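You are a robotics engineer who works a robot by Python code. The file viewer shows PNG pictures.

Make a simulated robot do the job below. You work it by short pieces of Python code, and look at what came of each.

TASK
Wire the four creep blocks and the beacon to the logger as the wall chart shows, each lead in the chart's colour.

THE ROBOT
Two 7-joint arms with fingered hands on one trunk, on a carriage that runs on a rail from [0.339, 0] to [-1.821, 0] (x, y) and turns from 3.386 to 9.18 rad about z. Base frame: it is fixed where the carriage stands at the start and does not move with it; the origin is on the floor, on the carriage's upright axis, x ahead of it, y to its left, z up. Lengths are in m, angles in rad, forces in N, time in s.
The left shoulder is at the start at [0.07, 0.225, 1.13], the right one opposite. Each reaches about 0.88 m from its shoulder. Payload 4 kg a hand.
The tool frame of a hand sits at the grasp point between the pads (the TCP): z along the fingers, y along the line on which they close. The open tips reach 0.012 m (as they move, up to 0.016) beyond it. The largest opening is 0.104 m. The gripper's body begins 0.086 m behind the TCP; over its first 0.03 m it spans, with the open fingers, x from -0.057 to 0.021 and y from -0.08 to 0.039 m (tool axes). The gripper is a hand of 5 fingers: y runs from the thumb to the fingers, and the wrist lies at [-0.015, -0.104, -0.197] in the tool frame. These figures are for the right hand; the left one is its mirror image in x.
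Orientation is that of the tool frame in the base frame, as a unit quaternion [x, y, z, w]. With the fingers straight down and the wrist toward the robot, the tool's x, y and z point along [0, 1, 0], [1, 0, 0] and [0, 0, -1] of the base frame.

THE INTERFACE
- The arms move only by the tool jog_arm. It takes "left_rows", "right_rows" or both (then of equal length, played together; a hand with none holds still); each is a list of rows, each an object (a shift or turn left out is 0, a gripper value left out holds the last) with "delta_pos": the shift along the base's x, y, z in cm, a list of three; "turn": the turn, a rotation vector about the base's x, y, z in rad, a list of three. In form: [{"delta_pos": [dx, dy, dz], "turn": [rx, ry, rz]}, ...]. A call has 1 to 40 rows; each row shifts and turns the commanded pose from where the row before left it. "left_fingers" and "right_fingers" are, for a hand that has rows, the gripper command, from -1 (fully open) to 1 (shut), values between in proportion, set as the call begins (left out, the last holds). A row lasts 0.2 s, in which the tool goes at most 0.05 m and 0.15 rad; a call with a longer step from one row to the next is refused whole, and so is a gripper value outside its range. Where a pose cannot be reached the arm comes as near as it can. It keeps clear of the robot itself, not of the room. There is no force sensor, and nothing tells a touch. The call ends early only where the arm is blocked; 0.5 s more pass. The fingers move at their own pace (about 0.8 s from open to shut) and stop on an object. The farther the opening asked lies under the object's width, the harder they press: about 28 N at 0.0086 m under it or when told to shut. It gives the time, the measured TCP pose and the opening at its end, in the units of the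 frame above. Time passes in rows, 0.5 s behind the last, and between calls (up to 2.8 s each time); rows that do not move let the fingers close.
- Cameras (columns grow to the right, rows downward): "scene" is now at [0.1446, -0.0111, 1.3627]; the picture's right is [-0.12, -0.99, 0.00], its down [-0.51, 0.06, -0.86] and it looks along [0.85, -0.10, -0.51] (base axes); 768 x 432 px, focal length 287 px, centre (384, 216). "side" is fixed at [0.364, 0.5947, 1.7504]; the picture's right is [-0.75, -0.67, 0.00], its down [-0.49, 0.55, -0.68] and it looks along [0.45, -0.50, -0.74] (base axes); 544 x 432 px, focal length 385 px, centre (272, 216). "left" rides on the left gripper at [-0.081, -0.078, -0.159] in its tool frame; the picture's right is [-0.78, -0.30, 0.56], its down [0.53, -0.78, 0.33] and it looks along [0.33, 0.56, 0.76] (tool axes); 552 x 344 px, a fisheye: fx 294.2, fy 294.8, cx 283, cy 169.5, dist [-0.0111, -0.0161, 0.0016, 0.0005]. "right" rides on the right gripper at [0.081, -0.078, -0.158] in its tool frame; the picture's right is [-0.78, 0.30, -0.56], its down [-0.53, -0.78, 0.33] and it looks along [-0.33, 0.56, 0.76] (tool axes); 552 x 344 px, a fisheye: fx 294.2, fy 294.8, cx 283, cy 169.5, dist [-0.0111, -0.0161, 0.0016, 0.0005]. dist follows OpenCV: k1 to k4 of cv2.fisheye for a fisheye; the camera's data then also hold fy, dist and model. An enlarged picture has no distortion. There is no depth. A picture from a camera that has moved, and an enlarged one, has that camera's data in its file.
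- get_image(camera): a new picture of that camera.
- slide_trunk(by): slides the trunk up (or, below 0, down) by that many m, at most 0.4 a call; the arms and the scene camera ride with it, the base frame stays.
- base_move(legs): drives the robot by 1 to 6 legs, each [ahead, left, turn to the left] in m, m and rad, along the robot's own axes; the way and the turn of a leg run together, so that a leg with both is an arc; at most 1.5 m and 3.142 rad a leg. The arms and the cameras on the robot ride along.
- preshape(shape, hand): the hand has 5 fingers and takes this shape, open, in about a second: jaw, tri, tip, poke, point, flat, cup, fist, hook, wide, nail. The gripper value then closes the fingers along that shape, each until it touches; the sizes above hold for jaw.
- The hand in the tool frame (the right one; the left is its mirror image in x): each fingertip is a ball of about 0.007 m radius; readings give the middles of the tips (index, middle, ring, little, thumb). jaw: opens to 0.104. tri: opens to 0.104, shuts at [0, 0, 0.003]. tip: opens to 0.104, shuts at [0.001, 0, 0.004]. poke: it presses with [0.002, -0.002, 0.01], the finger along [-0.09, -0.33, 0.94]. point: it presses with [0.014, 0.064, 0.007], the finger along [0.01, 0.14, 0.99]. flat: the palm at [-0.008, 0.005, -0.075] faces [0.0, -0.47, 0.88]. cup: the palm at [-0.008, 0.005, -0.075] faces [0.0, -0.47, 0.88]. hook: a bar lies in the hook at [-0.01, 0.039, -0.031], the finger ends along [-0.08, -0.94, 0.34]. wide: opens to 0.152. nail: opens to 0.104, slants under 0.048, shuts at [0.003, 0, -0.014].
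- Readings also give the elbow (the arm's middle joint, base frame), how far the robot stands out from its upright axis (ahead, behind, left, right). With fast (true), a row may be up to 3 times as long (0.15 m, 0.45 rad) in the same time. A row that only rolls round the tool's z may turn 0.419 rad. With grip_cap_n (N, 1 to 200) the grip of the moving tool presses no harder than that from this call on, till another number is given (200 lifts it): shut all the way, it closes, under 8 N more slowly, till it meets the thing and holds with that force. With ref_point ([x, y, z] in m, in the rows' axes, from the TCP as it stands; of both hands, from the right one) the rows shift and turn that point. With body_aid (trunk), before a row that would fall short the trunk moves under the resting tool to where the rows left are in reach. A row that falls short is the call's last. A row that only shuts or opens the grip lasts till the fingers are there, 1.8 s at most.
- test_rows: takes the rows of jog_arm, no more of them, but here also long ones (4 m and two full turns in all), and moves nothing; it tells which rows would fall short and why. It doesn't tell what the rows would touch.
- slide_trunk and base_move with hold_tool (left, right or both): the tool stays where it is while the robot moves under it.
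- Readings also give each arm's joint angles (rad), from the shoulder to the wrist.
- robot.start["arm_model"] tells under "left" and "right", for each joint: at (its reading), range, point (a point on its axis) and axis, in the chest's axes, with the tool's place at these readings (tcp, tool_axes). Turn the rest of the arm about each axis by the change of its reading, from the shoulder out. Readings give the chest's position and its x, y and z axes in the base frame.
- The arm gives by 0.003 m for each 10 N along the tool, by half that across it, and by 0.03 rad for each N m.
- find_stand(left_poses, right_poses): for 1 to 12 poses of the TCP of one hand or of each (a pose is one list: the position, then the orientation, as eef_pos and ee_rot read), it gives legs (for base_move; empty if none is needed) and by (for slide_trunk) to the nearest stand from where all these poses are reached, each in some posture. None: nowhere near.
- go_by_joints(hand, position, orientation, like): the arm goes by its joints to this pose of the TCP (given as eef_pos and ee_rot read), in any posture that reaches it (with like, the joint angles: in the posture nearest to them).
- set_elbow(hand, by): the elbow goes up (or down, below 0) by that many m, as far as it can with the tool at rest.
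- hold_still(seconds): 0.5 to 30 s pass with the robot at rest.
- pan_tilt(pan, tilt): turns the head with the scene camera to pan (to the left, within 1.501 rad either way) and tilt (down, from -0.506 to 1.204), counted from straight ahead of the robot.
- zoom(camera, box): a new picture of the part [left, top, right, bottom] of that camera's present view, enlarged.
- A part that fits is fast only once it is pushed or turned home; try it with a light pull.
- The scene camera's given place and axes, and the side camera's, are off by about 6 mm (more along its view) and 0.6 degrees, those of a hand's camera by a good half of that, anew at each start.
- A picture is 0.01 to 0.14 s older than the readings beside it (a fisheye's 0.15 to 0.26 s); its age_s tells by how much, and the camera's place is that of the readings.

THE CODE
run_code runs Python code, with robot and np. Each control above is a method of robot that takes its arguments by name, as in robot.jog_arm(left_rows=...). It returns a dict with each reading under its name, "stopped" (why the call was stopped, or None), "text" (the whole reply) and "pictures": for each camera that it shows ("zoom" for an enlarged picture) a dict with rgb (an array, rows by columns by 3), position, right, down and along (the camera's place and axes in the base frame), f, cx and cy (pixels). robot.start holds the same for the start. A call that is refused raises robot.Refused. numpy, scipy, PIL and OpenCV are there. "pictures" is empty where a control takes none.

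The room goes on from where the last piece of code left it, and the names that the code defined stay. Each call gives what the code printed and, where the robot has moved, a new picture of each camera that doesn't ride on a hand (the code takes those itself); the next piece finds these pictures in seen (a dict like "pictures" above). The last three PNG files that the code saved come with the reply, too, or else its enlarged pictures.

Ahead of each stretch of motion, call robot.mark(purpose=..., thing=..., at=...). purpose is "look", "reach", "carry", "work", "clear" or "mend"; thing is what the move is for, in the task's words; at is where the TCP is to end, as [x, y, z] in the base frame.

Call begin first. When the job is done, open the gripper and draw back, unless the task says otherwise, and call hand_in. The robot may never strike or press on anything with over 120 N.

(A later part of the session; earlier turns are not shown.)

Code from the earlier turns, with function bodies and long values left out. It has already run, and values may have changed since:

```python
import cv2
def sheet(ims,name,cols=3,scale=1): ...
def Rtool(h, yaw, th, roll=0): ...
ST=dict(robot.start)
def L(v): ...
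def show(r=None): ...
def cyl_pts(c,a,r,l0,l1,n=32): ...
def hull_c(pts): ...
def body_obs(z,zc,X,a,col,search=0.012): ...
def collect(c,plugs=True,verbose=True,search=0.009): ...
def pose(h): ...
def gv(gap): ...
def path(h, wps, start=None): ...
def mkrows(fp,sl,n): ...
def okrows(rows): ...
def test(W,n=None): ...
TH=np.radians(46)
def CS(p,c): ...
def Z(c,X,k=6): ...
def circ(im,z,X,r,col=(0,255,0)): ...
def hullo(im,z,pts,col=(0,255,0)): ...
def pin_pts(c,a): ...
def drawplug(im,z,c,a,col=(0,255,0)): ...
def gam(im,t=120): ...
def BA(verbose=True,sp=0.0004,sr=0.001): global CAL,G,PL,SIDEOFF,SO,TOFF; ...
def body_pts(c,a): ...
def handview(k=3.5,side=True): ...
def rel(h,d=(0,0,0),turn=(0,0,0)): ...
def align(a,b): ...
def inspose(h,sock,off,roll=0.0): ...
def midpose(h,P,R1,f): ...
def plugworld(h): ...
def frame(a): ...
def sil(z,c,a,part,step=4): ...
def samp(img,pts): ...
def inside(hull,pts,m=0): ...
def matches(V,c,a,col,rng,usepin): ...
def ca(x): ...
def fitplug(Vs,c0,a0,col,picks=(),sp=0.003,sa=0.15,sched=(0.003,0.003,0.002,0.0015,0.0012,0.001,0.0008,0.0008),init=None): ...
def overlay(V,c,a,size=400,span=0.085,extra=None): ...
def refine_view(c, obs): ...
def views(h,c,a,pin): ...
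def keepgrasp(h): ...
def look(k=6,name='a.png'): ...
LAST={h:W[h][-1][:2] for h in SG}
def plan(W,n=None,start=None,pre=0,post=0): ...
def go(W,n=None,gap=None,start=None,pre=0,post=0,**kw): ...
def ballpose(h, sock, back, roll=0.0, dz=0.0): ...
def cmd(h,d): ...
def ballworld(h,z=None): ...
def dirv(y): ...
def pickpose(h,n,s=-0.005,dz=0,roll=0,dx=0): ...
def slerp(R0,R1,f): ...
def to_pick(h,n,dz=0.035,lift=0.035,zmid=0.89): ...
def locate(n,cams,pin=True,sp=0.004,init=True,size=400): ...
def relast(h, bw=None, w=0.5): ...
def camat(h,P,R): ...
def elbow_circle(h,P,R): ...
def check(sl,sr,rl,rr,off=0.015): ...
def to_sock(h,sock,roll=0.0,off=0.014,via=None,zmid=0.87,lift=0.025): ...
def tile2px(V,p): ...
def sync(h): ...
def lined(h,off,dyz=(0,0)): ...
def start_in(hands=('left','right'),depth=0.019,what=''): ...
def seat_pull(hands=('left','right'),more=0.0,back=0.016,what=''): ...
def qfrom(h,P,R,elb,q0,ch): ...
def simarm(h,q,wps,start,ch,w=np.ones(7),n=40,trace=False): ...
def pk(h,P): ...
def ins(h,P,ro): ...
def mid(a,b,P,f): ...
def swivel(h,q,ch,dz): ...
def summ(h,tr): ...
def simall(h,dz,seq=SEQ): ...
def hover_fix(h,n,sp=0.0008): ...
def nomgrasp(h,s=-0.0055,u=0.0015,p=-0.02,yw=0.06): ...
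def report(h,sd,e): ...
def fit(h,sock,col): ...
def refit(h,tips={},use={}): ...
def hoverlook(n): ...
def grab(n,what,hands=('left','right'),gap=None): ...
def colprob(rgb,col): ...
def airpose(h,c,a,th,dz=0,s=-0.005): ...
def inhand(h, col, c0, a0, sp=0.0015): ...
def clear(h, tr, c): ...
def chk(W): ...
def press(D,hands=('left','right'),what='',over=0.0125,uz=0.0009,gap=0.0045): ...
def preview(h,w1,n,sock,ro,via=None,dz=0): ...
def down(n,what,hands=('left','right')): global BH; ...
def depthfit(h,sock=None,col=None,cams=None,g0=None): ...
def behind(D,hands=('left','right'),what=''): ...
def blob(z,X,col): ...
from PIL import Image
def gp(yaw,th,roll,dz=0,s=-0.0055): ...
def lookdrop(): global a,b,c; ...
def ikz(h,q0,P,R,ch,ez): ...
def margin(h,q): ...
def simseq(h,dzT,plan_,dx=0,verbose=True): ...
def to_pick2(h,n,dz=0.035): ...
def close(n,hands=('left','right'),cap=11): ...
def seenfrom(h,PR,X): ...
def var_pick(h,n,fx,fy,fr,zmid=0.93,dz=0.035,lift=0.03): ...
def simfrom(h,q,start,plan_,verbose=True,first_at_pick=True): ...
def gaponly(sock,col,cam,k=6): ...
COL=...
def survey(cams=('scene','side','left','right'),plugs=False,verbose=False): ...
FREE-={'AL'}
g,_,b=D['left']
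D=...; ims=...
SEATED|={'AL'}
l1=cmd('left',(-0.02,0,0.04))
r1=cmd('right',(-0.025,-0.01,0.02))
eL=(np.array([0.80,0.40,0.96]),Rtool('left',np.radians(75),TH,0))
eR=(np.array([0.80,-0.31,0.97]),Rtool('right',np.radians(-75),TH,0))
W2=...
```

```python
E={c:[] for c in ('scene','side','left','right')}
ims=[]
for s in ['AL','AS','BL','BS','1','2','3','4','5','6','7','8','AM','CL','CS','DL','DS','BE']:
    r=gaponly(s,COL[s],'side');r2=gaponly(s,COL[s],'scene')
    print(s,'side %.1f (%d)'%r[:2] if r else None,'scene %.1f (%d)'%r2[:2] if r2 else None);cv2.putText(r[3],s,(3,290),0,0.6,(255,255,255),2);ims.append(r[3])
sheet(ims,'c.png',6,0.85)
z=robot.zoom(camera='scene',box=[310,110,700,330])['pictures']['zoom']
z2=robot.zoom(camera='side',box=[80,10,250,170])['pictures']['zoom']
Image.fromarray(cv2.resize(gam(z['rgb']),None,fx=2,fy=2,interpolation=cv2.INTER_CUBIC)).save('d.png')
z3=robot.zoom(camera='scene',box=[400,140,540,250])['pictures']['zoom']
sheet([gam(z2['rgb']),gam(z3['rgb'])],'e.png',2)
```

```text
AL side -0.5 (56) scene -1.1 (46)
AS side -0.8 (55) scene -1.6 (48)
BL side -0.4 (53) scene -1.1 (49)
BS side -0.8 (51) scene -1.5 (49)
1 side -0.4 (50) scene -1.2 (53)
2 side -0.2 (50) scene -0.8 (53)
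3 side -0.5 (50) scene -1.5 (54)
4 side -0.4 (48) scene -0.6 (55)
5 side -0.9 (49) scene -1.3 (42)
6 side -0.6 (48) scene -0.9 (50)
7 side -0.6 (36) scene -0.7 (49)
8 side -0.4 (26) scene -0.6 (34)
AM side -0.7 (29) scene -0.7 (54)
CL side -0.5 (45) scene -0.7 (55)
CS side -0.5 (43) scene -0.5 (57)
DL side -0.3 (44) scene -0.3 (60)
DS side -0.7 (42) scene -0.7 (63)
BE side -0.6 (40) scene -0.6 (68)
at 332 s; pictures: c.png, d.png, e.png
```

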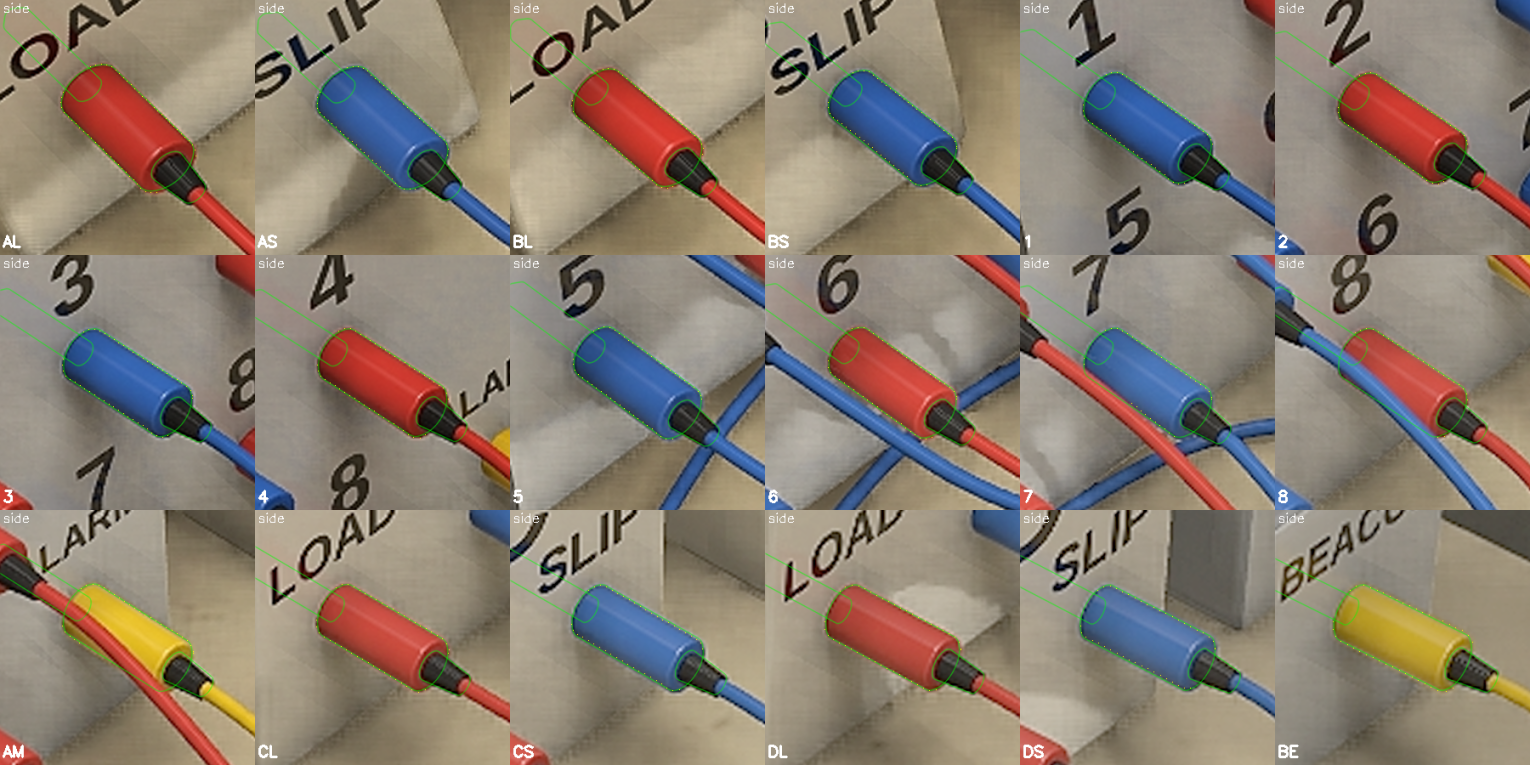

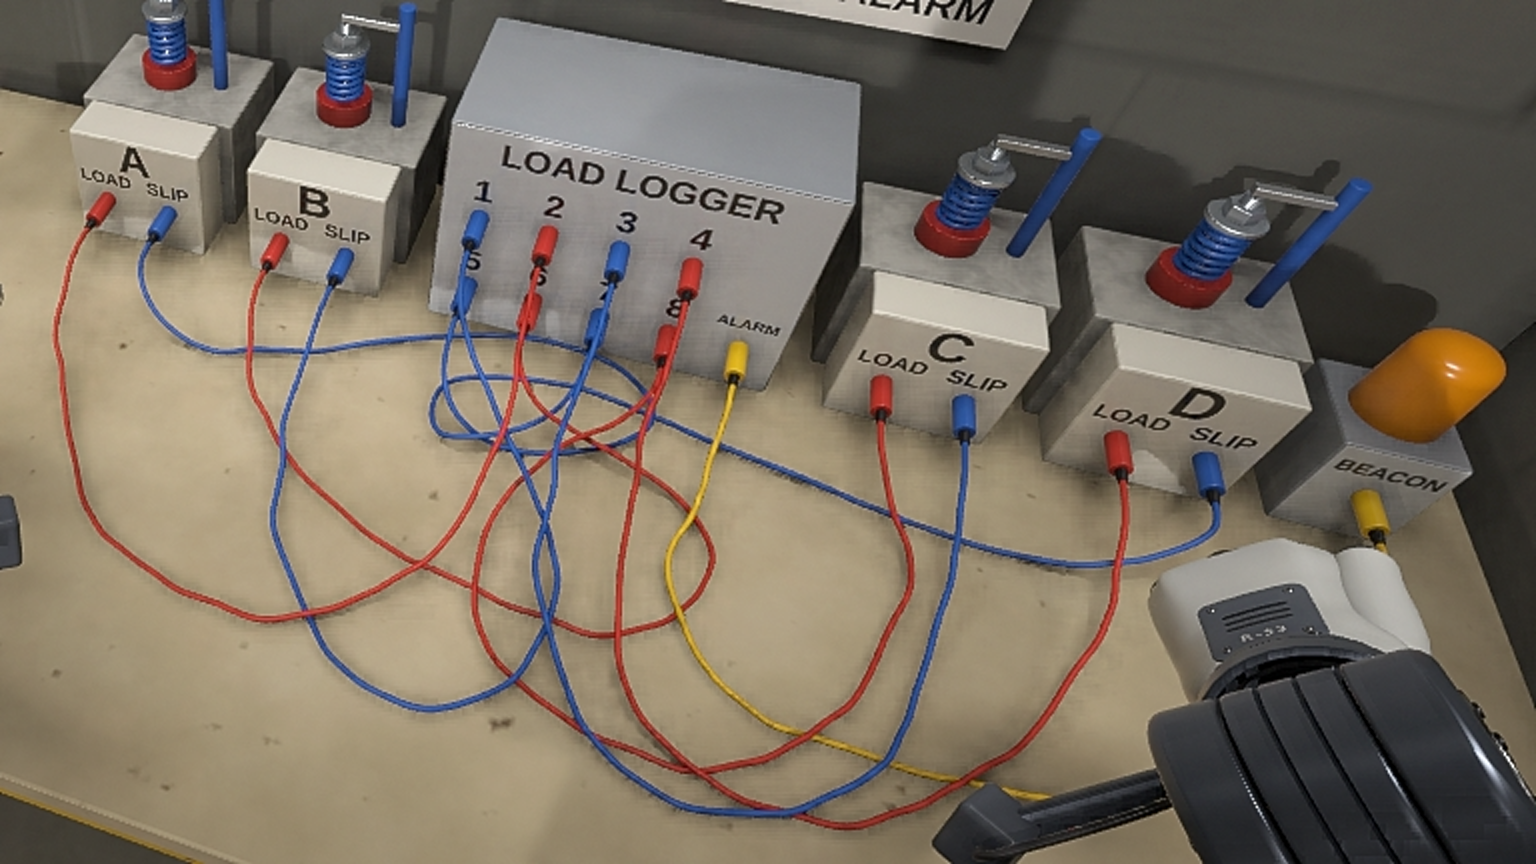

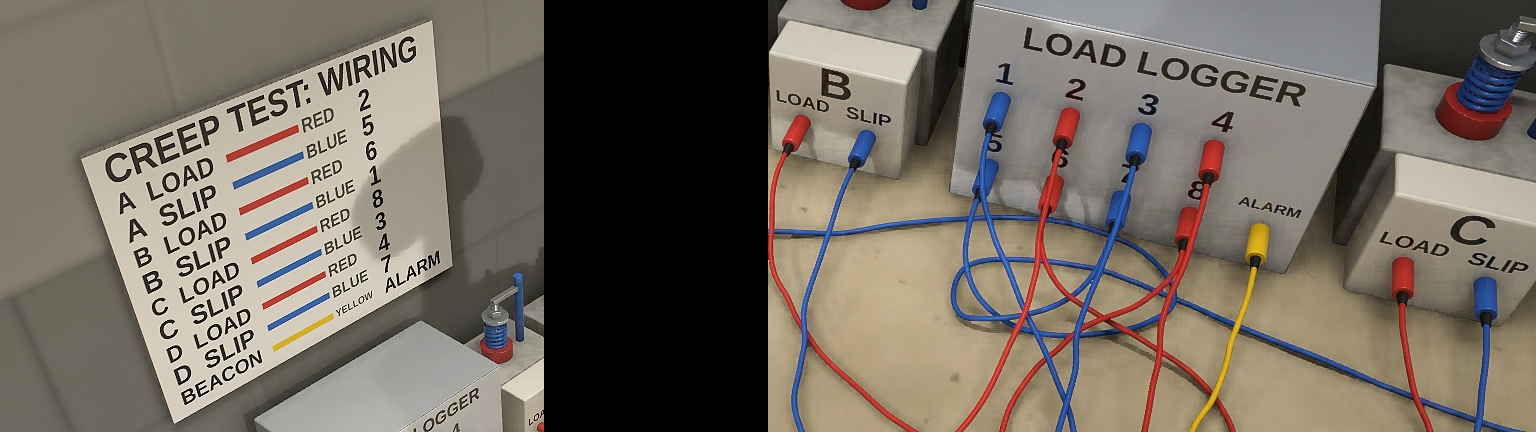

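Request:
hand_in()

```text
Handed in.
```

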